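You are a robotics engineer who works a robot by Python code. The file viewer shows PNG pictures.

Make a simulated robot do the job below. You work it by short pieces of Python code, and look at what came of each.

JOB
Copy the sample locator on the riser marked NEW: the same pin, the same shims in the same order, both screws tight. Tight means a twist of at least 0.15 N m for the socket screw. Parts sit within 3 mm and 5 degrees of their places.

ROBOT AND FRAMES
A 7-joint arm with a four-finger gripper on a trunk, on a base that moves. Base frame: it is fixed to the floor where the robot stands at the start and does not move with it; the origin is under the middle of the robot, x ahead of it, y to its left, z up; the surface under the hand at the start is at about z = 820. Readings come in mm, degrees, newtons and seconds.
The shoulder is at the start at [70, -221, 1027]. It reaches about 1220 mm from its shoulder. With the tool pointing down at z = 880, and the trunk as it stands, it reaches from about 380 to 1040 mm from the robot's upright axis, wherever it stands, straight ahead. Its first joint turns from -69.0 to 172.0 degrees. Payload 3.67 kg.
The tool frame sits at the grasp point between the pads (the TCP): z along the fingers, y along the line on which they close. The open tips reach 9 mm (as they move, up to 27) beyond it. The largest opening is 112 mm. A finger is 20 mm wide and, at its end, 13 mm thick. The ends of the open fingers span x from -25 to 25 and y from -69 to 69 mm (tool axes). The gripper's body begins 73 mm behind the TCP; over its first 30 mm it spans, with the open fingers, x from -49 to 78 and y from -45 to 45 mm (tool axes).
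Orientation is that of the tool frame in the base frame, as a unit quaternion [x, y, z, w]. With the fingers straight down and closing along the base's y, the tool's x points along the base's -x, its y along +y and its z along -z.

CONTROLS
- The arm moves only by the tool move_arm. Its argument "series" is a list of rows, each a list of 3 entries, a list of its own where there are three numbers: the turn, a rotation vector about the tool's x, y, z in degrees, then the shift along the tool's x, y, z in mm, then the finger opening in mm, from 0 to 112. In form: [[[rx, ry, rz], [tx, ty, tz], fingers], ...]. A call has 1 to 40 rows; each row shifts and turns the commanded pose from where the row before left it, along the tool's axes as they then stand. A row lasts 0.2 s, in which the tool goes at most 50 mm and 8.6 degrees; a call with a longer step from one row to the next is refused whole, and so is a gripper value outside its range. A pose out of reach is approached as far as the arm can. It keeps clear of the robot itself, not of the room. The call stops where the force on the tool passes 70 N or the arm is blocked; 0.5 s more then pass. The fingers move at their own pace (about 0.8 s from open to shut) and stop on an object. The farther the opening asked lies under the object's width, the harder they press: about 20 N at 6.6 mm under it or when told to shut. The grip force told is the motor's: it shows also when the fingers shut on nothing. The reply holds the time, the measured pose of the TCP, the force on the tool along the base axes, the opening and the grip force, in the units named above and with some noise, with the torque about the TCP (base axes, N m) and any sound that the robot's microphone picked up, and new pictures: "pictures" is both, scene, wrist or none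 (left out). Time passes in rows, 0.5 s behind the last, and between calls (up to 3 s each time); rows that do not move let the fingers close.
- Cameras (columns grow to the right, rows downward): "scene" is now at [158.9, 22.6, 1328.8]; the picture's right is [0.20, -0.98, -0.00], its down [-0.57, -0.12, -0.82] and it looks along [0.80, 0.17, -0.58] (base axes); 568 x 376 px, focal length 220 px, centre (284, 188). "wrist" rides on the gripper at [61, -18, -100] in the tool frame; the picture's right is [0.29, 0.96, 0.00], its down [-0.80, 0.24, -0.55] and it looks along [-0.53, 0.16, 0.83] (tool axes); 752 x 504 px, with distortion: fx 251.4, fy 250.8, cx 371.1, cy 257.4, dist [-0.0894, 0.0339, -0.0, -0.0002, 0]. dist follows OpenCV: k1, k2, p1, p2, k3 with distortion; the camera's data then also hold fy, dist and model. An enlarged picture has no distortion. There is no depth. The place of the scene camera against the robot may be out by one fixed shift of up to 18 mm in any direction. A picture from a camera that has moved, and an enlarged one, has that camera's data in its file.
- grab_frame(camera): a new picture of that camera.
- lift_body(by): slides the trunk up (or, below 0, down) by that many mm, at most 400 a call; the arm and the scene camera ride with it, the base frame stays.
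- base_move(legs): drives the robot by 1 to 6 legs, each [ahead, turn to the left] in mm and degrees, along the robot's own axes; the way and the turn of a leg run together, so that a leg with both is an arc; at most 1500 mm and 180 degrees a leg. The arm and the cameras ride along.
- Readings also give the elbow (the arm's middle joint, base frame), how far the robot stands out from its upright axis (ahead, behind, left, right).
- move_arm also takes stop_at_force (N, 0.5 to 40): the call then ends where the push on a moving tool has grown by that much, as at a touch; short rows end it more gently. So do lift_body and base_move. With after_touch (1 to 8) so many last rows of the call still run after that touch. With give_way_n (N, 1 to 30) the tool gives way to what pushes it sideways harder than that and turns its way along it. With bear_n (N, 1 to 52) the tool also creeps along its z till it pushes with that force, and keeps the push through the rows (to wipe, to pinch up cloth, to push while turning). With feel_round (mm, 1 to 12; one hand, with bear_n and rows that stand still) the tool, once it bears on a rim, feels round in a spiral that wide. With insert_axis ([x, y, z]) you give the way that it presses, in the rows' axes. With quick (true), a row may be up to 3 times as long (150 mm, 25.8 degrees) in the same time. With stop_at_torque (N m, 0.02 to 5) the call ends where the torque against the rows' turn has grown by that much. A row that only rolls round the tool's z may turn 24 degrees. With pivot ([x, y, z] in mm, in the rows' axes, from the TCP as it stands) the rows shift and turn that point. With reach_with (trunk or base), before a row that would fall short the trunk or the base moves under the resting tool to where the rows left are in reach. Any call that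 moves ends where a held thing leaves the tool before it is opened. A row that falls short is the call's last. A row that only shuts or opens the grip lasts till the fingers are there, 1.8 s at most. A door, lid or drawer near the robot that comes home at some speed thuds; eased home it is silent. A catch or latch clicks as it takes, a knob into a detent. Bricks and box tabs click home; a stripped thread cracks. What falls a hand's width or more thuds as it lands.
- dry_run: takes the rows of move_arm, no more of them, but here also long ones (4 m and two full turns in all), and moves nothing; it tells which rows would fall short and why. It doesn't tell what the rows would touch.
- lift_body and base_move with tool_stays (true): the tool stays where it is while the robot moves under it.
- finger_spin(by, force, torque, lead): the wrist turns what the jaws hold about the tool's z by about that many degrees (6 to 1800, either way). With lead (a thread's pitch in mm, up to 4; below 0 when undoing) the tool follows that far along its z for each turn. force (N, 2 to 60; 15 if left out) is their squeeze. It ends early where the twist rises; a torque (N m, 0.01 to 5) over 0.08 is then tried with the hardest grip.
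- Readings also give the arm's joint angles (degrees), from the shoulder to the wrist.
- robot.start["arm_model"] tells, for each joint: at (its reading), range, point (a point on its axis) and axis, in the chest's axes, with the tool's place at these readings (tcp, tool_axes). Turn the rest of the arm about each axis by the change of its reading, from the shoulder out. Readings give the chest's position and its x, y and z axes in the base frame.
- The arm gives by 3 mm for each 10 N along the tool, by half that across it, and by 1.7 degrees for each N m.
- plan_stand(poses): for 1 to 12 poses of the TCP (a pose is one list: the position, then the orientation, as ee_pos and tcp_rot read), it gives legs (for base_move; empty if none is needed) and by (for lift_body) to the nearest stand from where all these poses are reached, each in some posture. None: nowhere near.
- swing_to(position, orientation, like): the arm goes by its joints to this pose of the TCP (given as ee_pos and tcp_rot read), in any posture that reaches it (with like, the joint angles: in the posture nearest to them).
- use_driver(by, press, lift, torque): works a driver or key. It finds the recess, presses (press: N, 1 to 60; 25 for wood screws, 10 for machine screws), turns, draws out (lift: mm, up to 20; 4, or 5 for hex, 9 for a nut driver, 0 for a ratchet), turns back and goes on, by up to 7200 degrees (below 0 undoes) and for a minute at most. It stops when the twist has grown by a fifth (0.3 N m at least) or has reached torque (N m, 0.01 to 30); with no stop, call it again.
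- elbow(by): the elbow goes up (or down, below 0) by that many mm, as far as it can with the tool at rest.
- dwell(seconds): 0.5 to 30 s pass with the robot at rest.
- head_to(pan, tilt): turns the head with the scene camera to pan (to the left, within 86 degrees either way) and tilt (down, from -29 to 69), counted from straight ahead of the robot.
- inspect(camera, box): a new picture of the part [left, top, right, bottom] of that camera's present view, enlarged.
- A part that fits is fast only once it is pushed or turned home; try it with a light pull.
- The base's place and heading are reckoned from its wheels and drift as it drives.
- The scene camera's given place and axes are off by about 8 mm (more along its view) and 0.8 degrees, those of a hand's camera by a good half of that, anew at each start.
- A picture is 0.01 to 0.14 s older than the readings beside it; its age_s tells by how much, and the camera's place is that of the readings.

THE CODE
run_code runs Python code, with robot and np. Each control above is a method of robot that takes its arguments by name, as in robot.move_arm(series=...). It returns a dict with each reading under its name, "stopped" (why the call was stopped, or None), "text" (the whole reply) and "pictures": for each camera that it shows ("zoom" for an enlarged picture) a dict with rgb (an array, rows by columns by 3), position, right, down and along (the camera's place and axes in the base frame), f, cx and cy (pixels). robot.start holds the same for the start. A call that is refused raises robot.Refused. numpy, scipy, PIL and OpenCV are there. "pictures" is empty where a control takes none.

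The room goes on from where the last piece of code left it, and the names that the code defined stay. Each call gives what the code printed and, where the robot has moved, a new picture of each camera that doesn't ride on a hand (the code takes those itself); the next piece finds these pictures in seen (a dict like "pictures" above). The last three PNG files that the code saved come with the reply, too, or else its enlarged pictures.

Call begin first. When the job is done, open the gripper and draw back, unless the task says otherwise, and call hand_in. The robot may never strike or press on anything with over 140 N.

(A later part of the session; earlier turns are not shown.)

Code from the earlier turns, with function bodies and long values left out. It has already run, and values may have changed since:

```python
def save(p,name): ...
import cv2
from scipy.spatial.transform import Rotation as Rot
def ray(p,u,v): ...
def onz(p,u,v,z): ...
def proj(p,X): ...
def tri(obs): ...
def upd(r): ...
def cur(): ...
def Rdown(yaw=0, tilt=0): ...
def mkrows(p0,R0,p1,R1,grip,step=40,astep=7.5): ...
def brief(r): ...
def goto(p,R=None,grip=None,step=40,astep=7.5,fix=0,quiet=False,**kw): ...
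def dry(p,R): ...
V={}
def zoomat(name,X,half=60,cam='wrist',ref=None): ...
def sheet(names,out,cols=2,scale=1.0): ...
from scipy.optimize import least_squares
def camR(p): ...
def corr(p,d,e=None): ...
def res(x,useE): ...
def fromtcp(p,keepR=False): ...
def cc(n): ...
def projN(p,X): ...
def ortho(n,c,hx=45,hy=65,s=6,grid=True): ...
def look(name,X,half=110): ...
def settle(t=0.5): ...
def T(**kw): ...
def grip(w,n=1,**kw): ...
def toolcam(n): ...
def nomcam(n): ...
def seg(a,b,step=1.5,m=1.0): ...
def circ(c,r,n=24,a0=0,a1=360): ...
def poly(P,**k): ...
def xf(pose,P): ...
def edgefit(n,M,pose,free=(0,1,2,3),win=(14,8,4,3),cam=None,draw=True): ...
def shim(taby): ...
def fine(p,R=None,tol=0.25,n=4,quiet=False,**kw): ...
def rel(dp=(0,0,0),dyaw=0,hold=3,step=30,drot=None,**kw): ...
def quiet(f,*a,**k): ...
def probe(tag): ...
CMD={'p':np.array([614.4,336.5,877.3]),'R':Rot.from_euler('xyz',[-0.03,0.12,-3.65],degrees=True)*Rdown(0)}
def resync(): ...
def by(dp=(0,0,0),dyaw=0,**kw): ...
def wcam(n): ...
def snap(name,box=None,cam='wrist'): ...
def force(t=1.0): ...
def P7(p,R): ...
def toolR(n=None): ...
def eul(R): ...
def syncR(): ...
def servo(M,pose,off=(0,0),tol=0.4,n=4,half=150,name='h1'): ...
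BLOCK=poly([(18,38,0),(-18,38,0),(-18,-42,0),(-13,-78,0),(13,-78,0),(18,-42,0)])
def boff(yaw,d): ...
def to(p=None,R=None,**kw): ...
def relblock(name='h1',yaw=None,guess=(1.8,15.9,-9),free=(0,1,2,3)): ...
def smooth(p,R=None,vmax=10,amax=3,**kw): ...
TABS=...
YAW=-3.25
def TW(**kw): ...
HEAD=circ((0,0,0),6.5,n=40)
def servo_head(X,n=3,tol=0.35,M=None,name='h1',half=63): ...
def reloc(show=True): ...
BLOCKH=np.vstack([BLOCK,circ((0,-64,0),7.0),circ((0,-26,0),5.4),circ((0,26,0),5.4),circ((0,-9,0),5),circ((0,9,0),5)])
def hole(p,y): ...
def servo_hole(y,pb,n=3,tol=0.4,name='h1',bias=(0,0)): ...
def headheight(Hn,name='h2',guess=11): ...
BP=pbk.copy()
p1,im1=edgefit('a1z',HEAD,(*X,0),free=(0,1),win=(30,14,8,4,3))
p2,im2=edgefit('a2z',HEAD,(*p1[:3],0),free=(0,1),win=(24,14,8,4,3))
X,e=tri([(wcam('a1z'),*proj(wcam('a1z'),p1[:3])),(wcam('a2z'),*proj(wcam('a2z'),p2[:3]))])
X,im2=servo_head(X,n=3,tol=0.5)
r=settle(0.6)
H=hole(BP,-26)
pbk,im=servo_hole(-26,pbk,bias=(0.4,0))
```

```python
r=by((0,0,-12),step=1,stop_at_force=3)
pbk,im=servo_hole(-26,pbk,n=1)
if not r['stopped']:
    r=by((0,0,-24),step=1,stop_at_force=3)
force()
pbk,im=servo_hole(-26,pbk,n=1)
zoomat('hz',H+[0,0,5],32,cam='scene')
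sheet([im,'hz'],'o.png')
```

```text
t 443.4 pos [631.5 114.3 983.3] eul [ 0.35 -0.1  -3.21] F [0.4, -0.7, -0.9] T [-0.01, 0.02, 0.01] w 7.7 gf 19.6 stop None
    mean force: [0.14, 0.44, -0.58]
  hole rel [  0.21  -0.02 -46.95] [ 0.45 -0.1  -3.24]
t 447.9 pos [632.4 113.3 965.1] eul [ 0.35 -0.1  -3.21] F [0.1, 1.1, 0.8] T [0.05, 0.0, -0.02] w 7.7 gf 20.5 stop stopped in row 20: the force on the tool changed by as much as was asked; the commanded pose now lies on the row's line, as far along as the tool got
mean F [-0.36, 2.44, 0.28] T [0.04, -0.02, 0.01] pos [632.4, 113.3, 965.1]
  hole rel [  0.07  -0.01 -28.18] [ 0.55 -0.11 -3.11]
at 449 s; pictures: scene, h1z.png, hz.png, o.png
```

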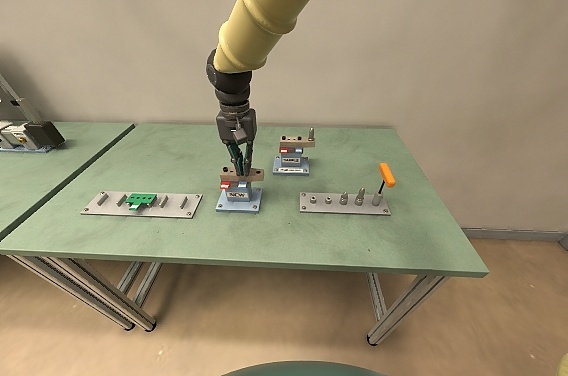

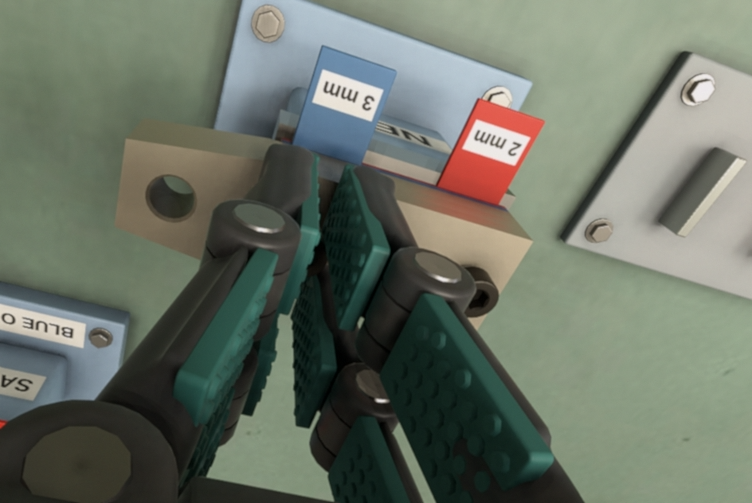

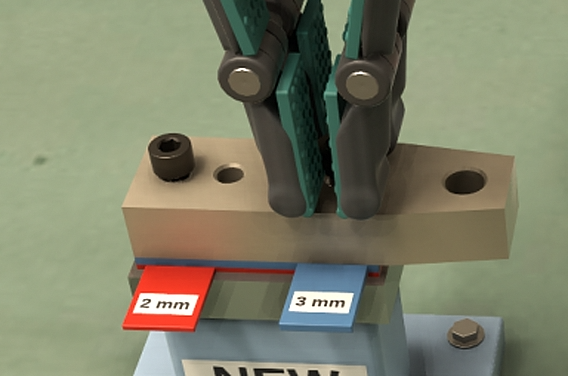

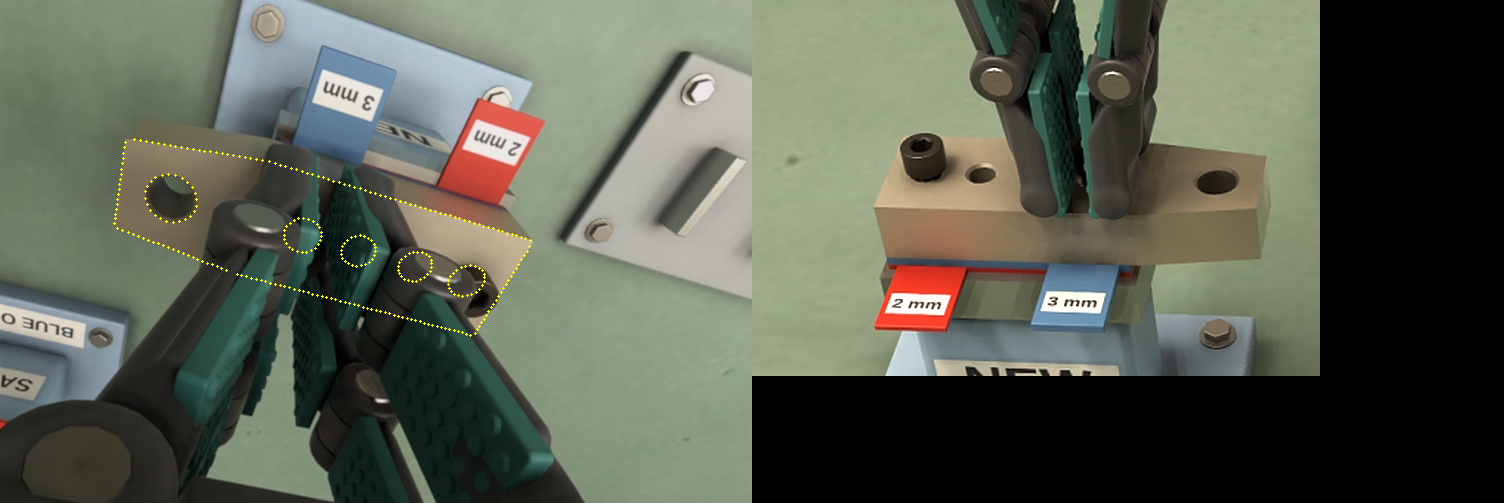

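```python
grip(22,2)
by((0,0.2,2.5),step=2)
pbk,im=servo_hole(-26,pbk,n=3)
zoomat('hz0',H+[0,0,5],32,cam='scene')
r=grip(0,1);r=settle(0.5);brief(r)
r=upd(robot.finger_spin(by=720,force=15,lead=1.25));print(r['text'])
resync();reloc();syncR()
grip(30,2)
by((0,0,20),step=5)
zoomat('hz',H+[0,0,5],32,cam='scene')
look('h1',(pbk[0]-3,pbk[1]-5,pbk[2]),170);pbk,im=edgefit('h1z',BLOCKH,pbk[:4],win=(14,8,4,3));Hn=hole(pbk,-26)
im2=headheight(Hn)
sheet([im,im2,'hz0','hz'],'o.png')
```

```text
t 450.5 pos [633.2 115.3 967.8] eul [ 0.   -0.11 -3.21] F [-0.5, -0.4, 0.2] T [0.01, 0.01, -0.02] w 22.1 gf 0.1 stop None
    mean force: [-0.4, -0.2, 0.09]
  hole rel [ -0.3    0.2  -31.43] [-0.03 -0.21 -3.18]
t 451.6 pos [631.3 113.5 968. ] eul [ 0.12 -0.11 -3.21] F [-1.2, 2.7, 2.8] T [0.04, 0.01, -0.03] w 4.2 gf 18.3 stop None
t: 499.5
ee_pos: [631.2, 115.9, 967.8]
tcp_rot: [0.032, 0.999, -0.001, 0.0]
ft_force: [0.1, -0.4, 0.0]
mean force: [-0.13, -0.24, -0.31]
ft_torque: [-0.02, -0.01, 0.02]
width: 12.7
gripper_force: 0.1
joint angles: [151.5, -6.0, 35.9, 103.5, -15.4, -50.9, 47.5]
elbow: [340.6, -152.1, 1464.9]
trunk travel left (down, up): [-474.0, 366.0]
robot x, y, heading: [2.2, -3.4, -0.5]
stands out: [699.0, 280.0, 300.0, 300.0]
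chest position: [-0.5, -0.7, 1025.2]
chest axes: [[0.9999, -0.0123, 0.0001], [0.0123, 0.9999, -0.0003], [-0.0001, 0.0003, 1.0]]
head pan, tilt: [-0.1, 41.9]
fingers rolled: 720.0
strokes: 5
reloc [-0.45 -0.28 -0.84]
t 501.6 pos [630.9 113.7 986.5] eul [-0.11 -0.   -3.67] F [0.9, 0.1, -0.3] T [0.0, 0.02, -0.04] w 29.9 gf 0.2 stop None
    mean force: [0.15, 0.31, -0.17]
h1z pose [632.45 141.53 937.09  -3.32   0.     0.  ] n 235 / 312 inl 168 med 0.26
h2z pose [630.95 115.57 946.91   0.     0.     0.  ] n 40 / 40 inl 29 med 0.49
head over block 9.820181774616344
at 502 s; pictures: scene, h2.png, h2z.png, o.png
```

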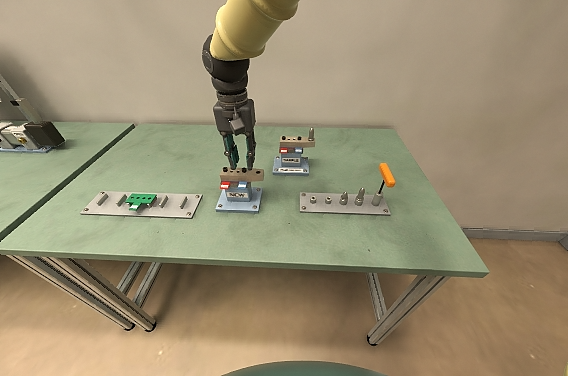

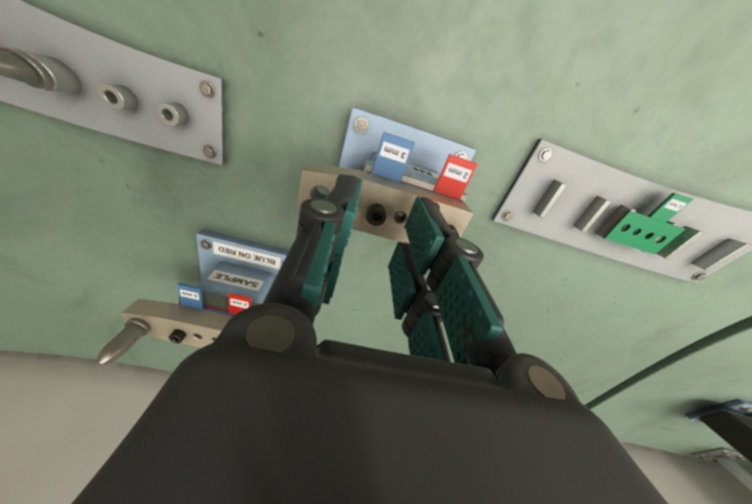

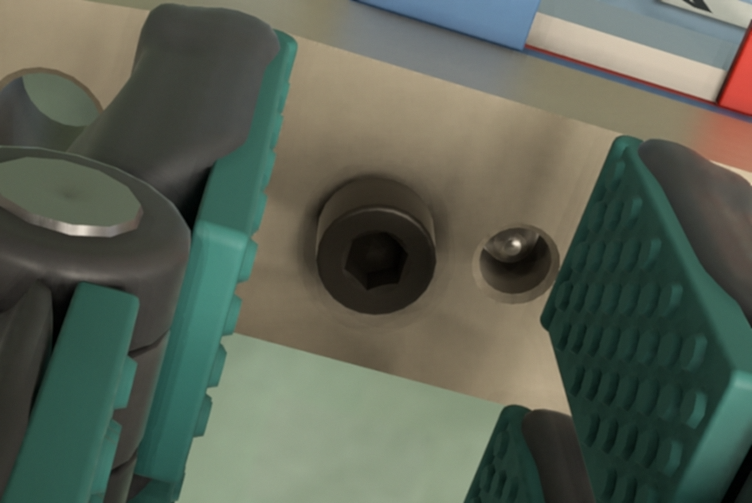

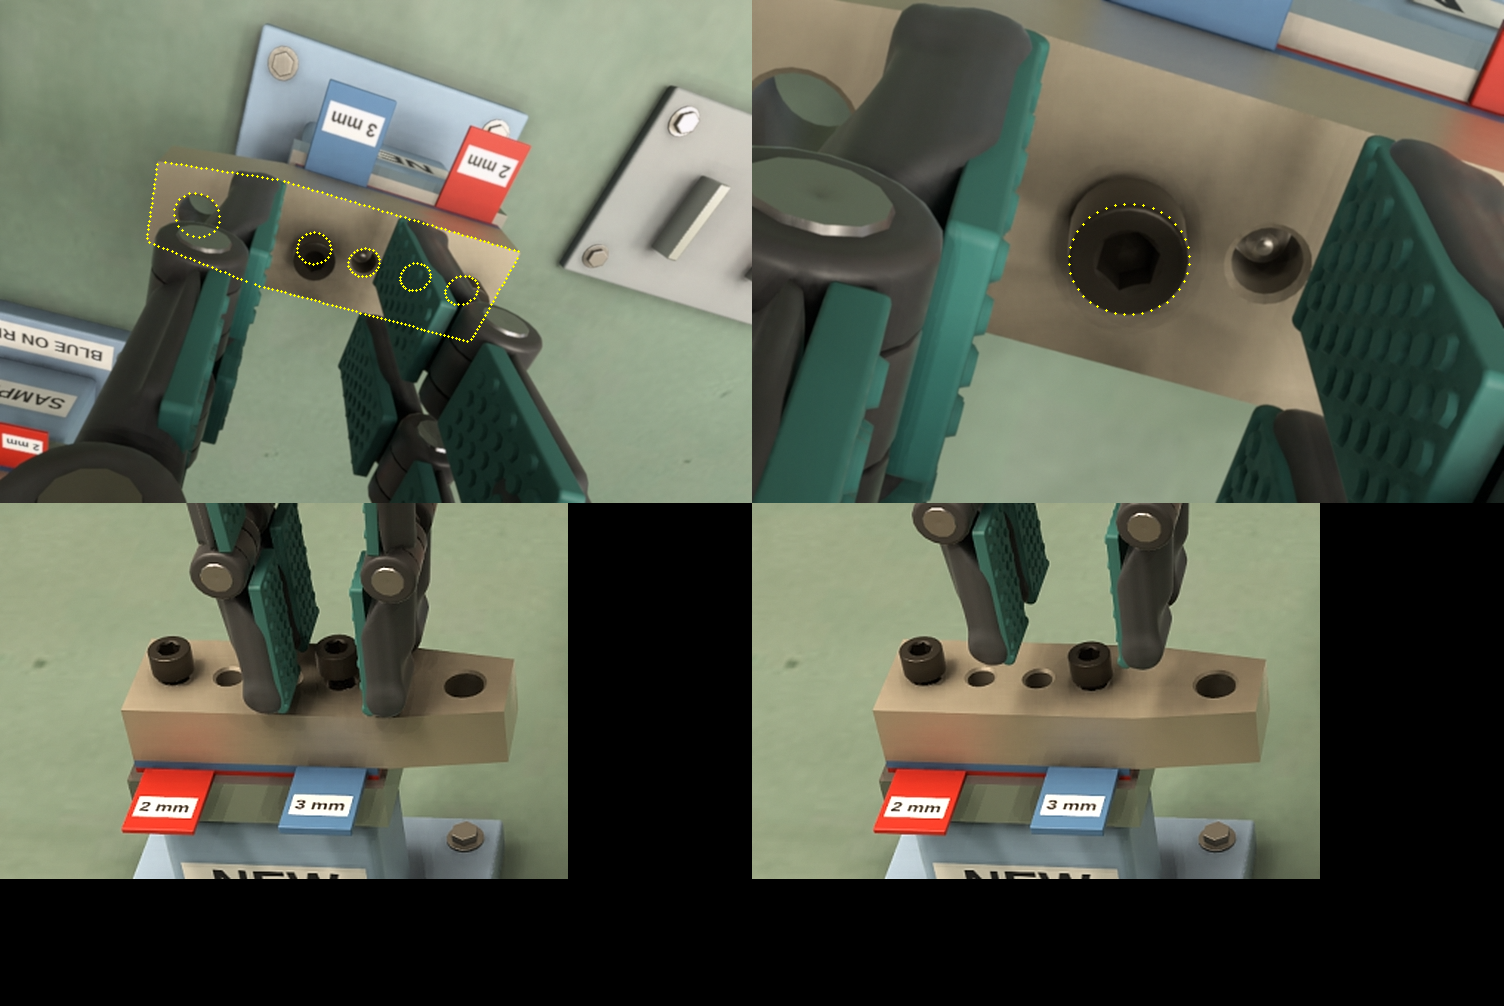

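```python
BP=pbk.copy()
to((631,115,1050),Rdown(YAW),show=False)
grip(60,1)
to((668,-243,1050),show=False);reloc();syncR()
look('a1',(606,-265,945),150)
to((606,-265,1020),Rdown(YAW));
look('a2',(606,-265,925),130)
to((606,-200,1030),Rdown(YAW));
look('a3',(606,-265,915),130)
robot.head_to(pan=-25,tilt=42)
zoomat('hz',(606,-265,900),48,cam='scene')
sheet(['a1z','a2z','a3z','hz'],'o.png')
```

```text
reloc [ 0.12 -0.94 -4.03]
t 507.2 pos [ 608.3 -264.6 1021.1] eul [ 0.   -0.11 -3.09] F [0.5, 0.6, 0.2] T [0.05, 0.02, -0.04] w 59.9 gf 0.1 stop None
    mean force: [-0.28, -0.08, -0.48]
t 508.1 pos [ 606.3 -199.7 1030.4] eul [ 0.   -0.11 -3.09] F [-0.1, -0.4, -0.2] T [0.03, 0.01, -0.02] w 59.9 gf 0.0 stop None
    mean force: [0.05, 1.04, 0.17]
at 509 s; pictures: scene, a3z.png, hz.png, o.png
```

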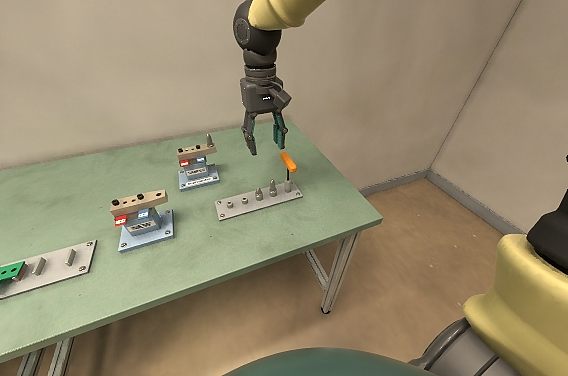

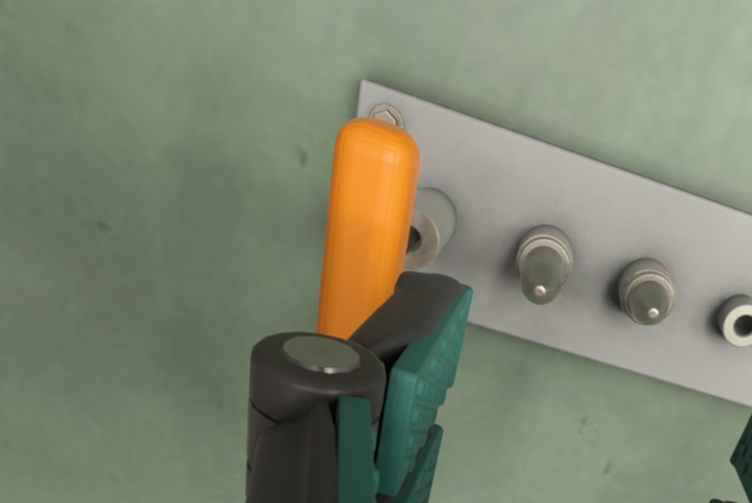

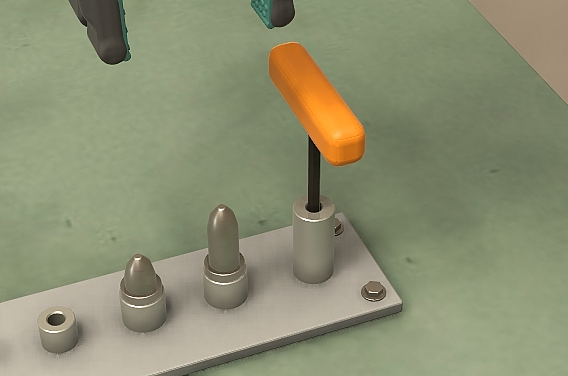

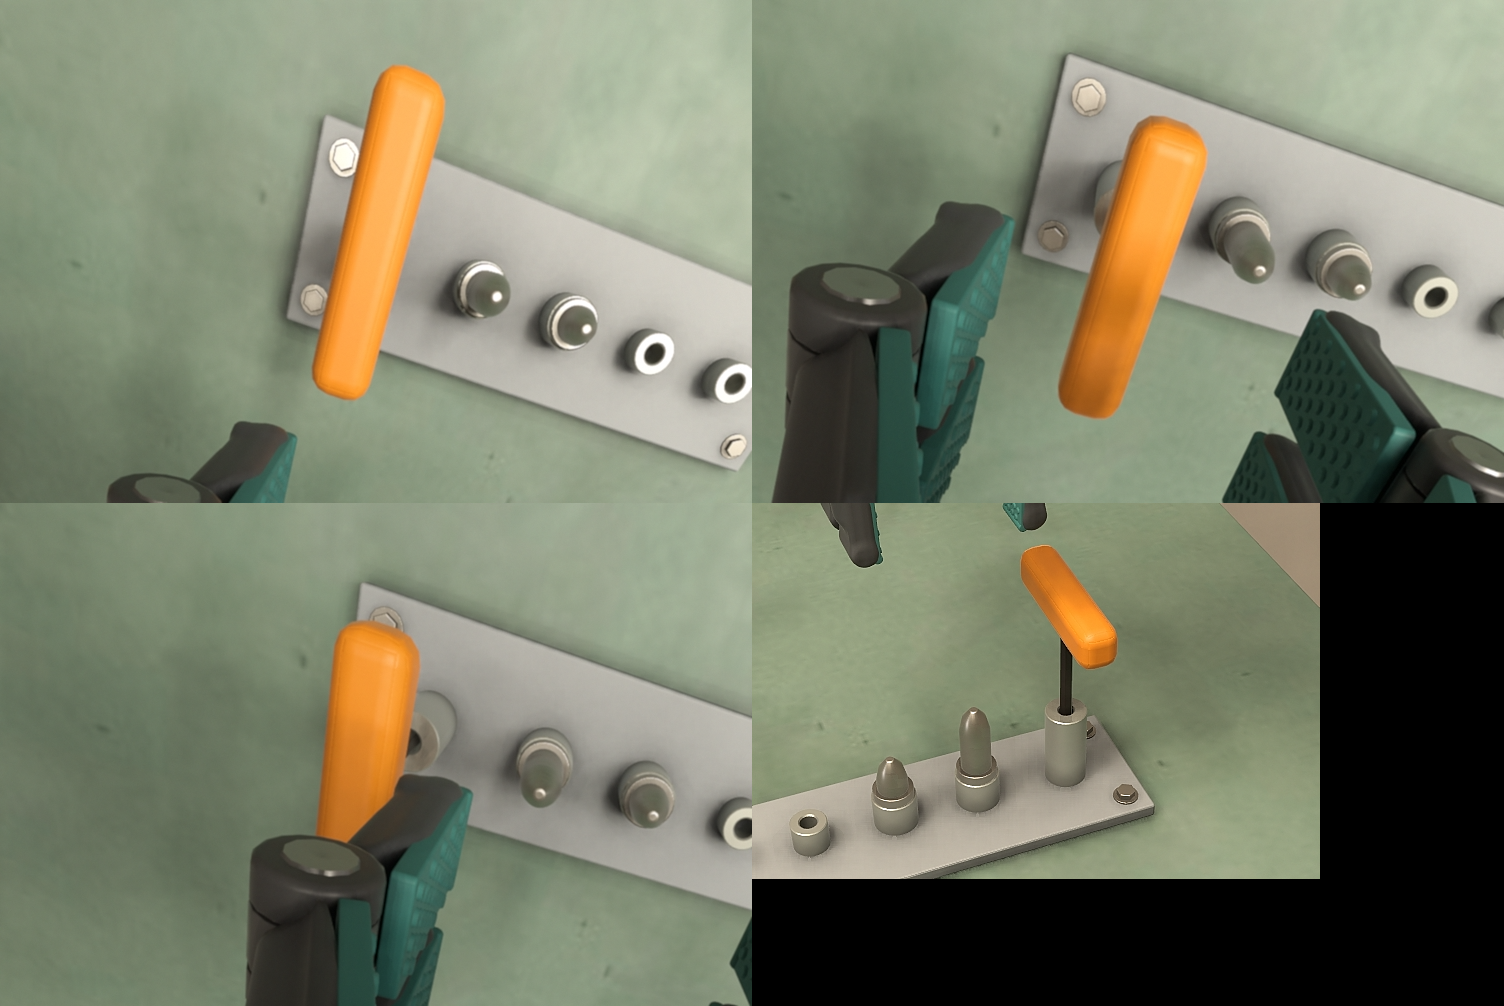

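```python
def orange_pts(n,step=6):
    im=V[n]['rgb'].astype(int);hsv=cv2.cvtColor(V[n]['rgb'],cv2.COLOR_RGB2HSV)
    m=((hsv[...,0]>8)&(hsv[...,0]<24)&(hsv[...,1]>120)&(hsv[...,2]>110)).astype(np.uint8)
    m=cv2.morphologyEx(m,cv2.MORPH_CLOSE,np.ones((5,5),np.uint8))
    c=max(cv2.findContours(m,cv2.RETR_EXTERNAL,cv2.CHAIN_APPROX_NONE)[0],key=len)[::step,0]
    H,W=m.shape
    return [(u+.5,v+.5) for u,v in c if 2<u<W-3 and 2<v<H-3]
def fit_handle(names,x0,free,cams=None):
    O=[];D=[]
    for k,n in enumerate(names):
        q=wcam(n) if cams is None else cams[k]
        for u,v in orange_pts(n):
            o,d=ray(q,u,v);O.append(o);D.append(d)
    O=np.array(O);D=np.array(D);x0=np.array(x0,float);free=list(free)
    def f(xx):
        x=x0.copy();x[free]=xx
        R=Rot.from_euler('zxy',x[3:6],degrees=True).inv();o=R.apply(O-x[:3]);d=R.apply(D);b=x[6:9]-x[9]
        lo=np.full(len(o),20.);hi=np.full(len(o),400.)
        def sd(t):
            q=np.abs(o+d*t[:,None])-b;return np.linalg.norm(np.maximum(q,0),axis=1)+np.minimum(q.max(1),0)
        for i in range(45):
            a=lo+(hi-lo)*0.382;c=lo+(hi-lo)*0.618;m=sd(a)<sd(c);hi=np.where(m,c,hi);lo=np.where(m,lo,a)
        return sd(lo)-x[9]
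    s=least_squares(f,x0[free],loss='cauchy',f_scale=0.4,diff_step=1e-5,x_scale=1.0);x=x0.copy();x[free]=s.x
    print(x,'med',np.median(abs(s.fun)).round(2),len(O));return x
hx=fit_handle(['a1z','a2z','a3z'],[606,-265,945,-3.2,0.01,0.01,45,10,10,5],[0,1,2,3,6,7,8,9])
fit_handle(['r3z','r4z','r5z','r2bz'],hx,[0,1,2,3,6,7,8,9],cams=[cc(n) for n in['r3z','r4z','r5z','r2bz']])
print('tall tip',TW(a1z=(497,296),a2z=(508,271),a3z=(540,291)),'empty holder2',TW(a1z=(654,353),a2z=(683,297),a3z=(743,326)))
```

```text
[ 606.92 -266.16  939.14   -3.54    0.01    0.01   42.15    9.62   10.83    6.98] med 0.27 318
[ 606.74 -263.86  940.59   -3.18    0.01    0.01   42.15    9.66   10.59    6.56] med 0.23 333
tall tip (array([ 609.63, -216.06,  888.11]), [0.53, 0.29, 0.64]) empty holder2 (array([ 615.02, -127.27,  844.48]), [0.52, 0.33, 0.73])
at 509 s; pictures: none, as the robot has not moved
```

```python
hx[3]=-3.35
grip(40,1)
to((hx[0],hx[1],1000),Rdown(hx[3]),show=False)
to((hx[0],hx[1],975),step=8)
look('h1',hx[:3],150);h2=fit_handle(['h1z'],hx,[0,1,2,3]);print(h2[:3]-CMD['p'])
to((h2[0],h2[1],h2[2]+10),step=4,stop_at_force=4)
look('h2',hx[:3],170);h2=fit_handle(['h2z'],h2,[0,1,2,3]);print(h2[:3]-CMD['p'],eul(toolR('h2')))
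sheet(['h1z','h2z'],'o.png')
```

```text
t 512.4 pos [ 608.4 -265.4  975.6] eul [ 0.   -0.11 -3.09] F [0.4, 0.0, 0.2] T [-0.03, -0.02, -0.03] w 39.8 gf 0.0 stop None
    mean force: [-0.17, -0.25, -0.16]
[ 605.77 -265.41  936.51   -3.6     0.01    0.01   42.15    9.62   10.83    6.98] med 0.22 101
[ -1.15   0.74 -38.49]
t 514.5 pos [ 608.3 -265.8  949.4] eul [ 0.   -0.11 -3.09] F [-0.1, -0.3, 0.6] T [-0.03, -0.02, 0.01] w 39.8 gf 0.0 stop None
    mean force: [0.06, -0.33, 0.0]
[ 604.46 -266.31  936.83   -3.42    0.01    0.01   42.15    9.62   10.83    6.98] med 0.31 160
[-1.31 -0.9  -9.67] [ 0.16 -0.06 -3.1 ]
at 515 s; pictures: scene, h2.png, h2z.png, o.png
```

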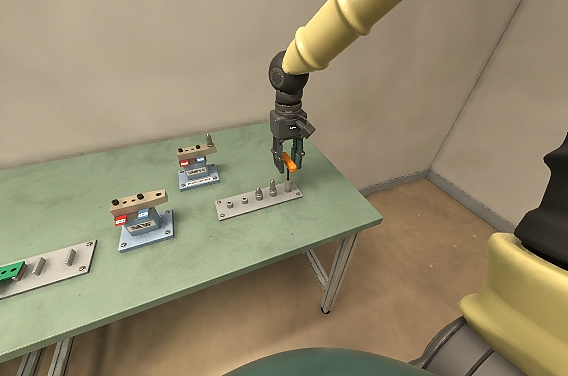

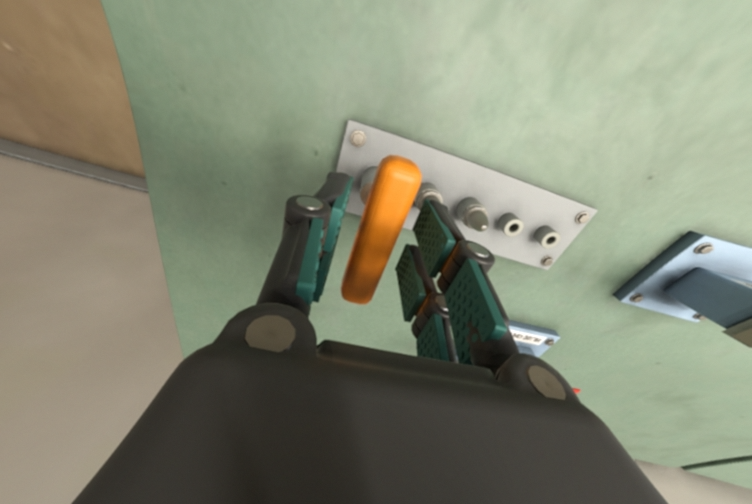

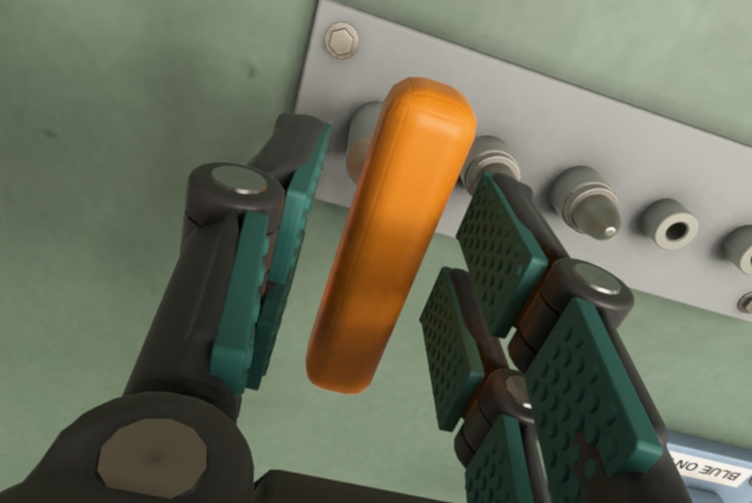

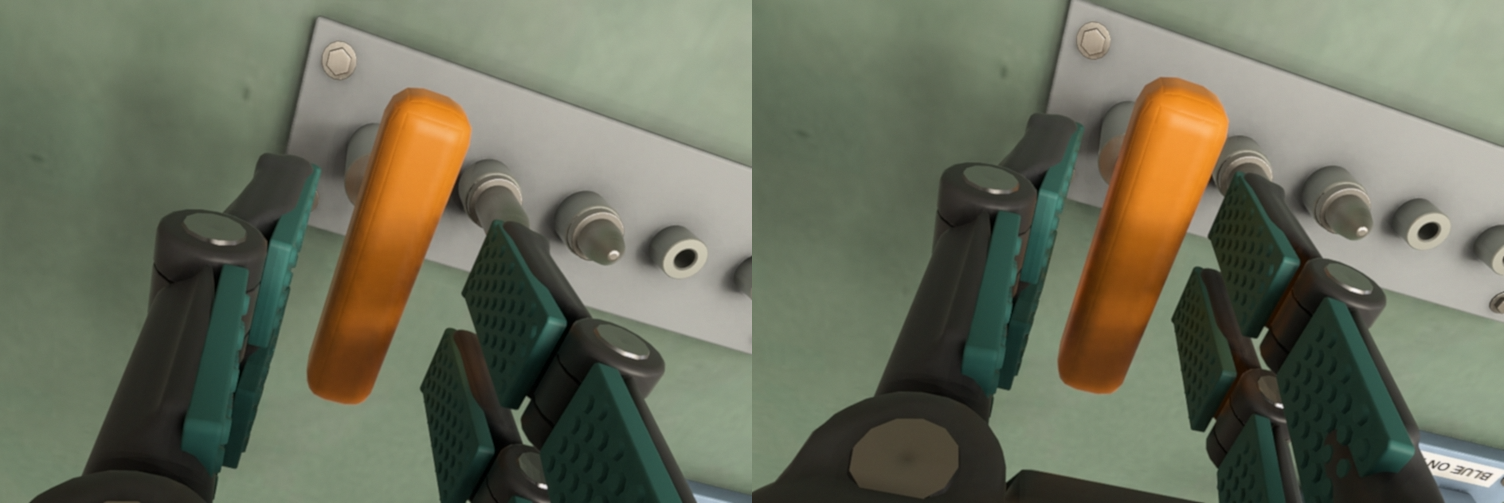

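```python
for i in range(3):
    e=h2[:2]-CMD['p'][:2]
    if np.linalg.norm(e)<0.4: break
    by((e[0],e[1],0),show=False)
    look('h2',hx[:3],170);h2=fit_handle(['h2z'],h2,[0,1,2,3]);print(h2[:3]-CMD['p'],eul(toolR('h2')))
grip(26,1);r=grip(0,1);r=settle(0.6);brief(r)
look('keyref',(606,-230,850),170);h3=fit_handle(['keyrefz'],h2,[0,1,2,3]);print(h3[:3]-CMD['p'],eul(toolR('keyref')))
KEYP=(CMD['p'].copy(),CMD['R'],cur()[0]);print(KEYP[0],KEYP[2])
assert r['gripper_force']>15
r=by((0,0,58),step=4,stop_at_force=6)
force()
zoomat('hz',(606,-265,930),60,cam='scene')
sheet(['keyrefz','hz'],'o.png')
```

```text
!! reading off cmd by [3.84 1.41 2.19]
[ 604.22 -266.79  937.77   -4.12    0.01    0.01   42.15    9.62   10.83    6.98] med 0.27 115
[-0.23 -0.48 -8.73] [ 0.2  -0.12 -2.99]
!! reading off cmd by [3.68 0.29 3.49]
[ 605.31 -265.33  936.2    -3.32    0.01    0.01   42.15    9.62   10.83    6.98] med 0.31 155
[  1.09   1.46 -10.3 ] [ 0.11 -0.01 -3.18]
[ 605.03 -265.49  937.02   -3.4     0.01    0.01   42.15    9.62   10.83    6.98] med 0.3 158
[-0.28 -0.17 -9.48] [ 0.16 -0.04 -3.11]
t 518.6 pos [ 608.9 -264.9  949.3] eul [ 0.12 -0.11 -3.09] F [-0.3, 0.5, 0.1] T [-0.03, -0.05, -0.01] w 20.1 gf 20.5 stop None
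[ 604.62 -265.37  935.91   -4.25    0.01    0.01   42.15    9.62   10.83    6.98] med 0.72 97
[ -0.7   -0.04 -10.59] [ 0.22 -0.07 -3.11]
[ 605.31 -265.33  946.51] [ 608.9 -264.9  949.3]
t 522.2 pos [ 607.8 -265.7 1007.4] eul [ 0.11  0.   -3.09] F [-0.2, -0.5, -0.1] T [0.01, -0.02, 0.01] w 20.1 gf 20.0 stop None
    mean force: [-0.05, 0.05, -0.44]
mean F [-0.13, 0.14, -0.53] T [-0.03, 0.04, 0.02] pos [607.7, -265.6, 1007.5]
at 523 s; pictures: scene, keyrefz.png, hz.png, o.png
```

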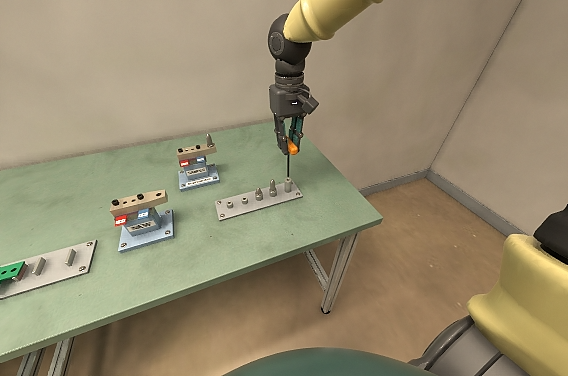

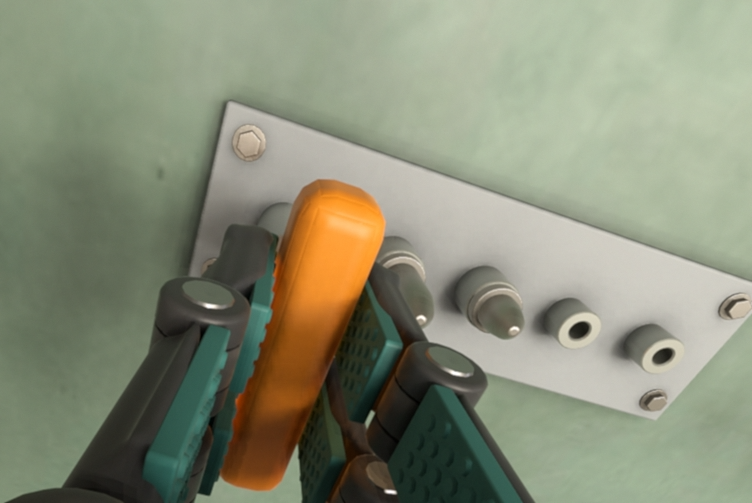

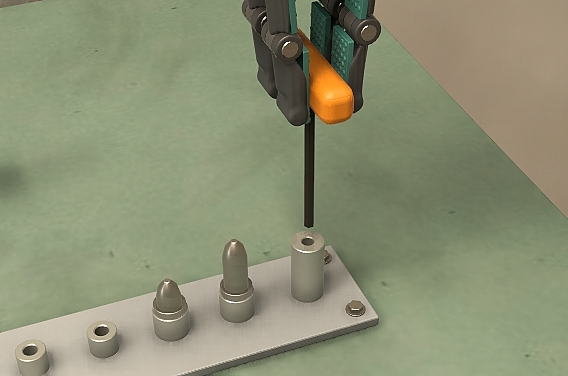

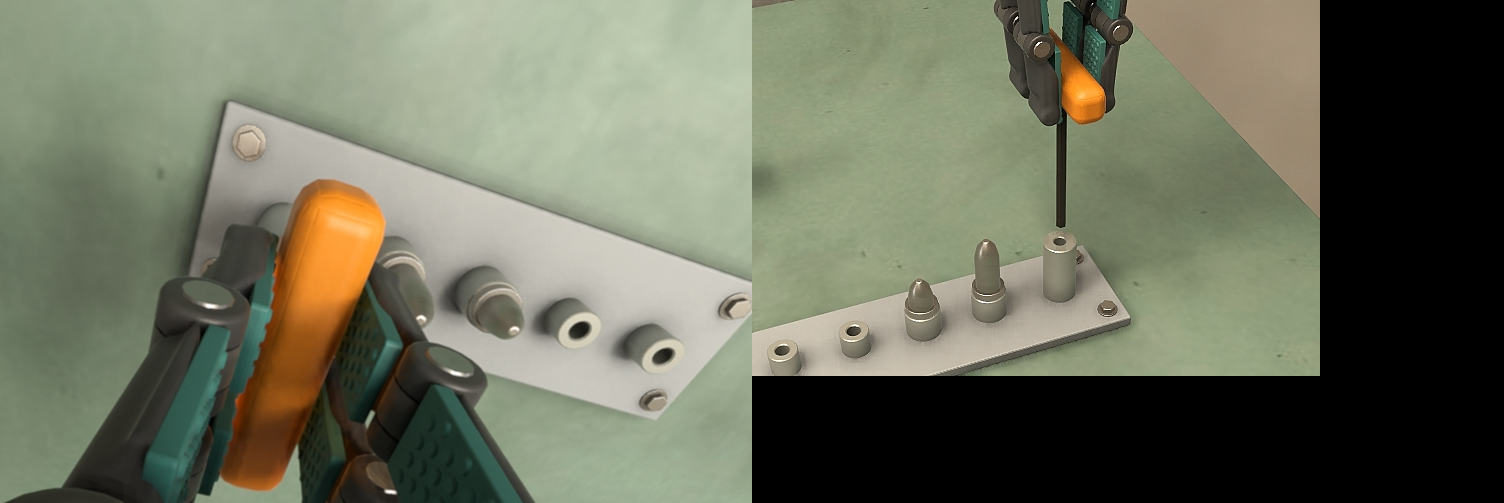

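```python
reloc();syncR()
smooth((606,-265,1100),vmax=15)
smooth((560,-20,1110),vmax=25)
robot.head_to(pan=-3,tilt=38)
ims=[]
for k,y in enumerate((-93,-3,87,177)):
    if k==3:
        print(dry(CMD['p'],Rdown(y))[:80])
    smooth(CMD['p'],Rdown(y),amax=7.5);settle(0.5)
    p=snap(f'kt{k}',[236,160,332,224],cam='scene') if False else zoomat(f'kt{k}',CMD['p']+[0,0,-70],48,cam='scene')
    ims.append(p['rgb'])
    print(eul(toolR()))
smooth(CMD['p'],Rdown(87),amax=7.5)
smooth(CMD['p'],Rdown(YAW),amax=7.5)
sheet(ims,'o.png',scale=1.3)
```

```text
reloc [ 2.44 -0.13  3.19]
t 525.7 pos [ 607.1 -264.1 1099.4] eul [ 0.11  0.   -3.09] F [-0.3, 0.4, -0.4] T [0.03, -0.03, 0.01] w 20.1 gf 19.8 stop None
t 529.4 pos [ 561.5  -19.6 1109.2] eul [ 0.11  0.   -3.09] F [-0.2, 0.0, -0.6] T [-0.02, 0.0, -0.01] w 20.1 gf 19.9 stop None
t 535.0 pos [ 560.5  -20.3 1109.6] eul [ -0.16  -0.   -92.92] F [-0.1, 0.5, -0.7] T [-0.01, 0.0, 0.02] w 20.1 gf 20.4 stop None
[ -0.25   0.04 -92.82]
t 539.9 pos [ 561.2  -20.2 1109. ] eul [ 0.    0.   -3.44] F [-0.4, 0.2, -1.3] T [0.01, 0.04, 0.01] w 20.1 gf 20.2 stop None
[ 0.03 -0.09 -3.35]
t 544.6 pos [ 561.2  -20.7 1109.5] eul [-0.08  0.08 86.76] F [0.9, -1.0, -0.5] T [-0.01, 0.0, -0.01] w 20.1 gf 20.1 stop None
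[-0.06 -0.11 86.71]
every row is in reach
t 549.4 pos [ 560.8  -20.5 1109.3] eul [  0.11   0.   176.68] F [0.4, 0.2, -0.4] T [0.01, -0.04, 0.01] w 20.1 gf 19.9 stop None
[  0.08   0.04 176.61]
t 554.2 pos [ 560.4  -19.1 1109.4] eul [ 0.16  0.   86.92] F [-0.2, -0.1, -1.3] T [0.02, -0.01, 0.01] w 20.1 gf 19.6 stop None
t 558.6 pos [ 560.7  -19.  1109.2] eul [-0.12  0.11 -3.67] F [0.0, -1.2, 0.0] T [0.01, -0.03, -0.01] w 20.1 gf 20.0 stop None
at 559 s; pictures: scene, kt2.png, kt3.png, o.png
```

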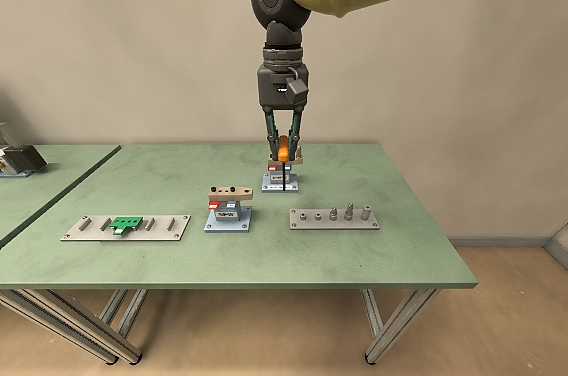

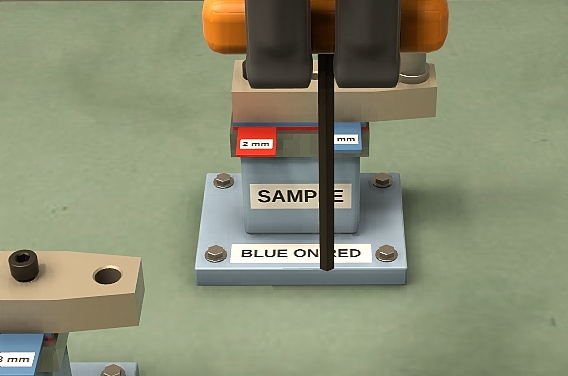

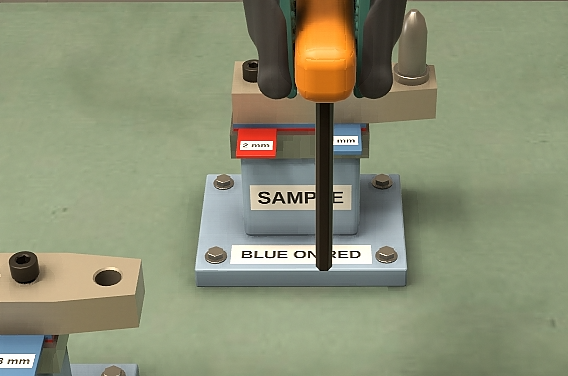

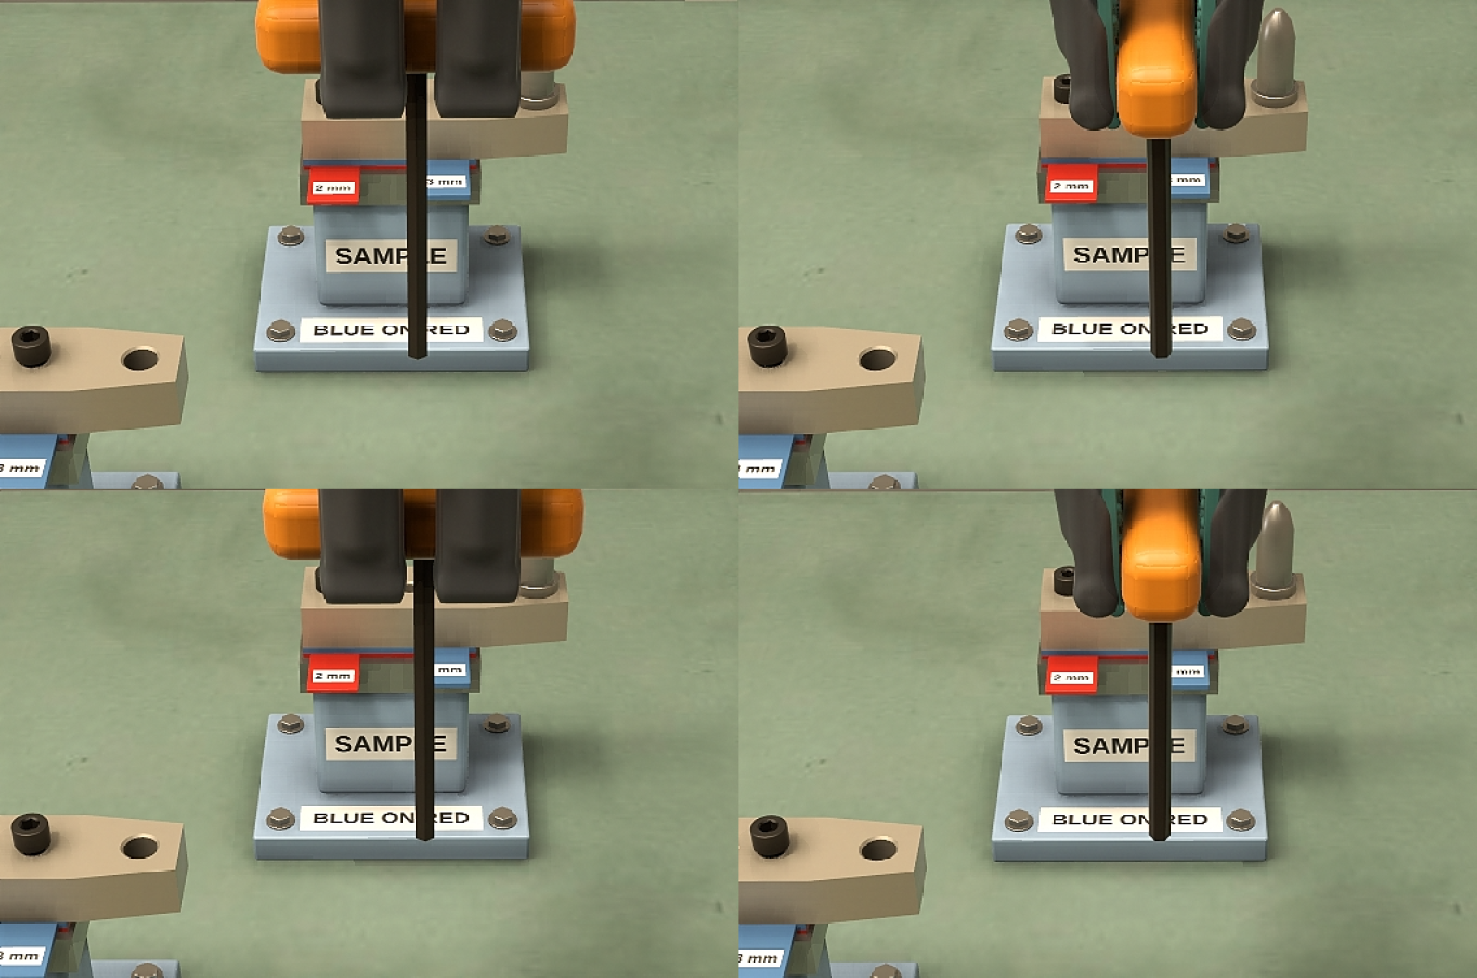

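```python
TIP=np.array([1.1,-0.3,119.])
def tip(): return CMD['p']+toolR().apply(TIP)
def over(y,pb,h=6,headh=10.5,n=4):
    for i in range(n):
        look('h1',(pb[0]-3,pb[1]-15,pb[2]),125)
        pb,im=quiet(edgefit,'h1z',BLOCKV,pb[:4],win=(20,10,5,3))
        d=hole(pb,y)+[0,0,headh+h]-(CMD['p']+toolR('h1').apply(TIP));print('  aim-tip',d,eul(toolR('h1')),pb[:4])
        if np.linalg.norm(d[:2])<0.5 and abs(d[2])<1.5 or i==n-1: break
        assert np.linalg.norm(d[:2])<6
        by(d,show=False,step=6)
    return pb,im
BLOCKV=np.vstack([BLOCK,circ((0,-64,0),7.0),circ((0,-9,0),5),circ((0,9,0),5),xf(np.array([0,0,-20,0,0,0.]),TABS[:,:3]).tolist() and np.c_[TABS[:,:3]+[0,0,-20],TABS[:,3:]]])
robot.head_to(pan=10,tilt=40)
H=hole(BP,26)
smooth((H[0]+1.1,H[1]+0.3,1095),Rdown(YAW),vmax=20)
reloc();syncR()
to((H[0]+1.1,H[1]+0.3,1078),Rdown(YAW),step=6)
pbk,im=over(26,BP)
zoomat('hz',H+[0,0,15],32,cam='scene')
sheet([im,'hz'],'o.png')
```

```text
t 563.4 pos [ 636.5  167.8 1093.2] eul [-0.12  0.11 -3.55] F [0.3, -1.0, -1.1] T [-0.04, 0.0, -0.01] w 20.1 gf 19.3 stop None
reloc [ 1.52  0.37 -1.38]
t 564.5 pos [ 635.2  168.7 1078.4] eul [ 0.    0.   -3.32] F [0.6, -0.5, -0.8] T [-0.01, -0.01, -0.01] w 20.1 gf 20.3 stop None
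    mean force: [-0.51, -0.02, -0.93]
  aim-tip [ 0.53 -2.14 -5.76] [-0.14 -0.19 -3.14] [633.33 139.15 936.74  -3.38]
  aim-tip [-0.26 -0.25 -0.42] [-0.04 -0.16 -3.14] [633.   139.11 936.32  -3.37]
at 566 s; pictures: scene, h1z.png, hz.png, o.png
```

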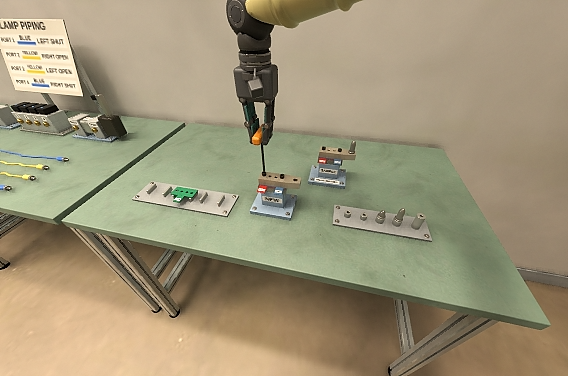

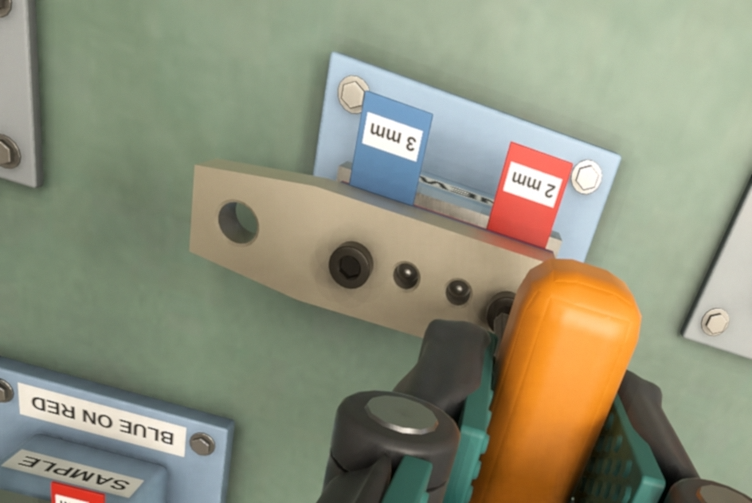

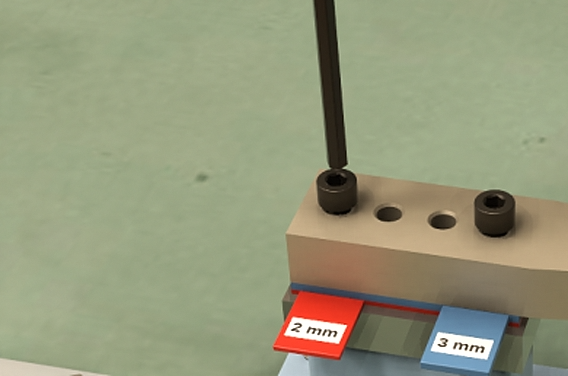

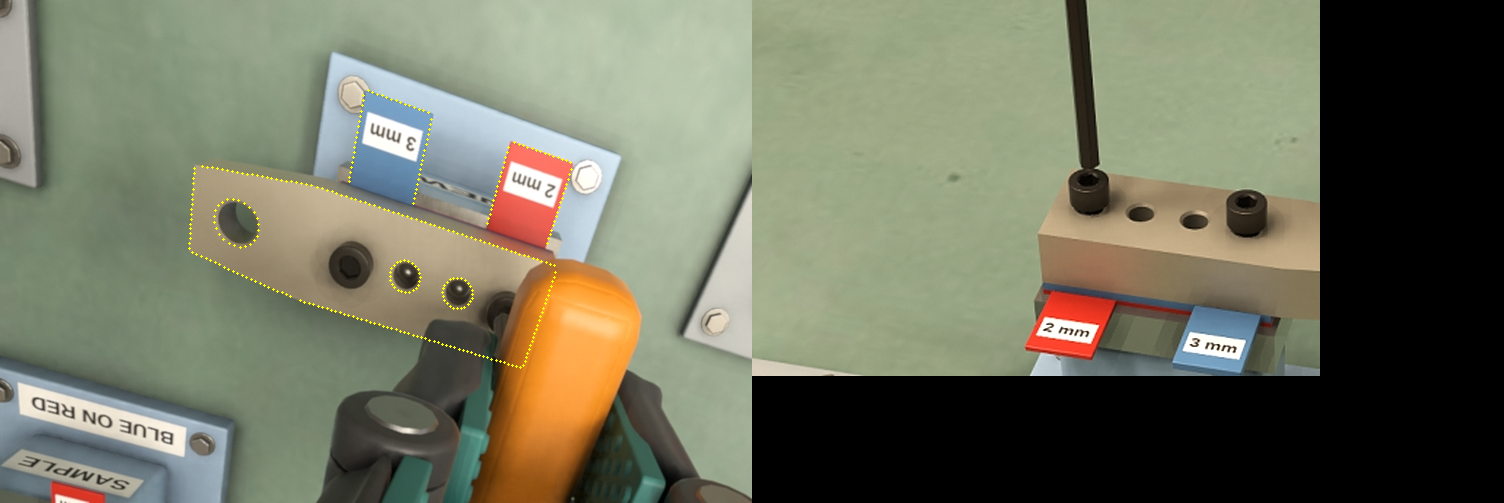

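```python
by((0,0.6,0),show=False)
r=upd(robot.use_driver(by=1440,press=10,lift=5,torque=0.4));print(r['text'])
zoomat('hz',H+[0,0,15],32,cam='scene')
look('h1',(pbk[0]-3,pbk[1]-15,pbk[2]),170)
sheet(['h1z','hz'],'o.png')
```

```text
t: 627.8
ee_pos: [643.1, 173.1, 1052.6]
tcp_rot: [-0.578, 0.816, 0.003, 0.022]
ft_force: [3.1, -2.4, 0.6]
ft_torque: [-0.09, -0.23, 0.01]
width: 20.1
gripper_force: 19.8
joint angles: [152.3, -5.5, 42.4, 94.9, -16.9, -59.0, -22.4]
elbow: [331.2, -151.2, 1472.6]
trunk travel left (down, up): [-476.0, 364.0]
robot x, y, heading: [2.2, -3.4, -0.5]
stands out: [699.0, 280.0, 300.0, 300.0]
chest position: [1.4, -2.2, 1026.7]
chest axes: [[0.9999, -0.0123, -0.0012], [0.0123, 0.9999, 0.0016], [0.0011, -0.0016, 1.0]]
head pan, tilt: [10.0, 40.1]
turned: 445.0
stopped: the bit has found no recess
at 628 s; pictures: scene, h1.png, h1z.png, o.png
```

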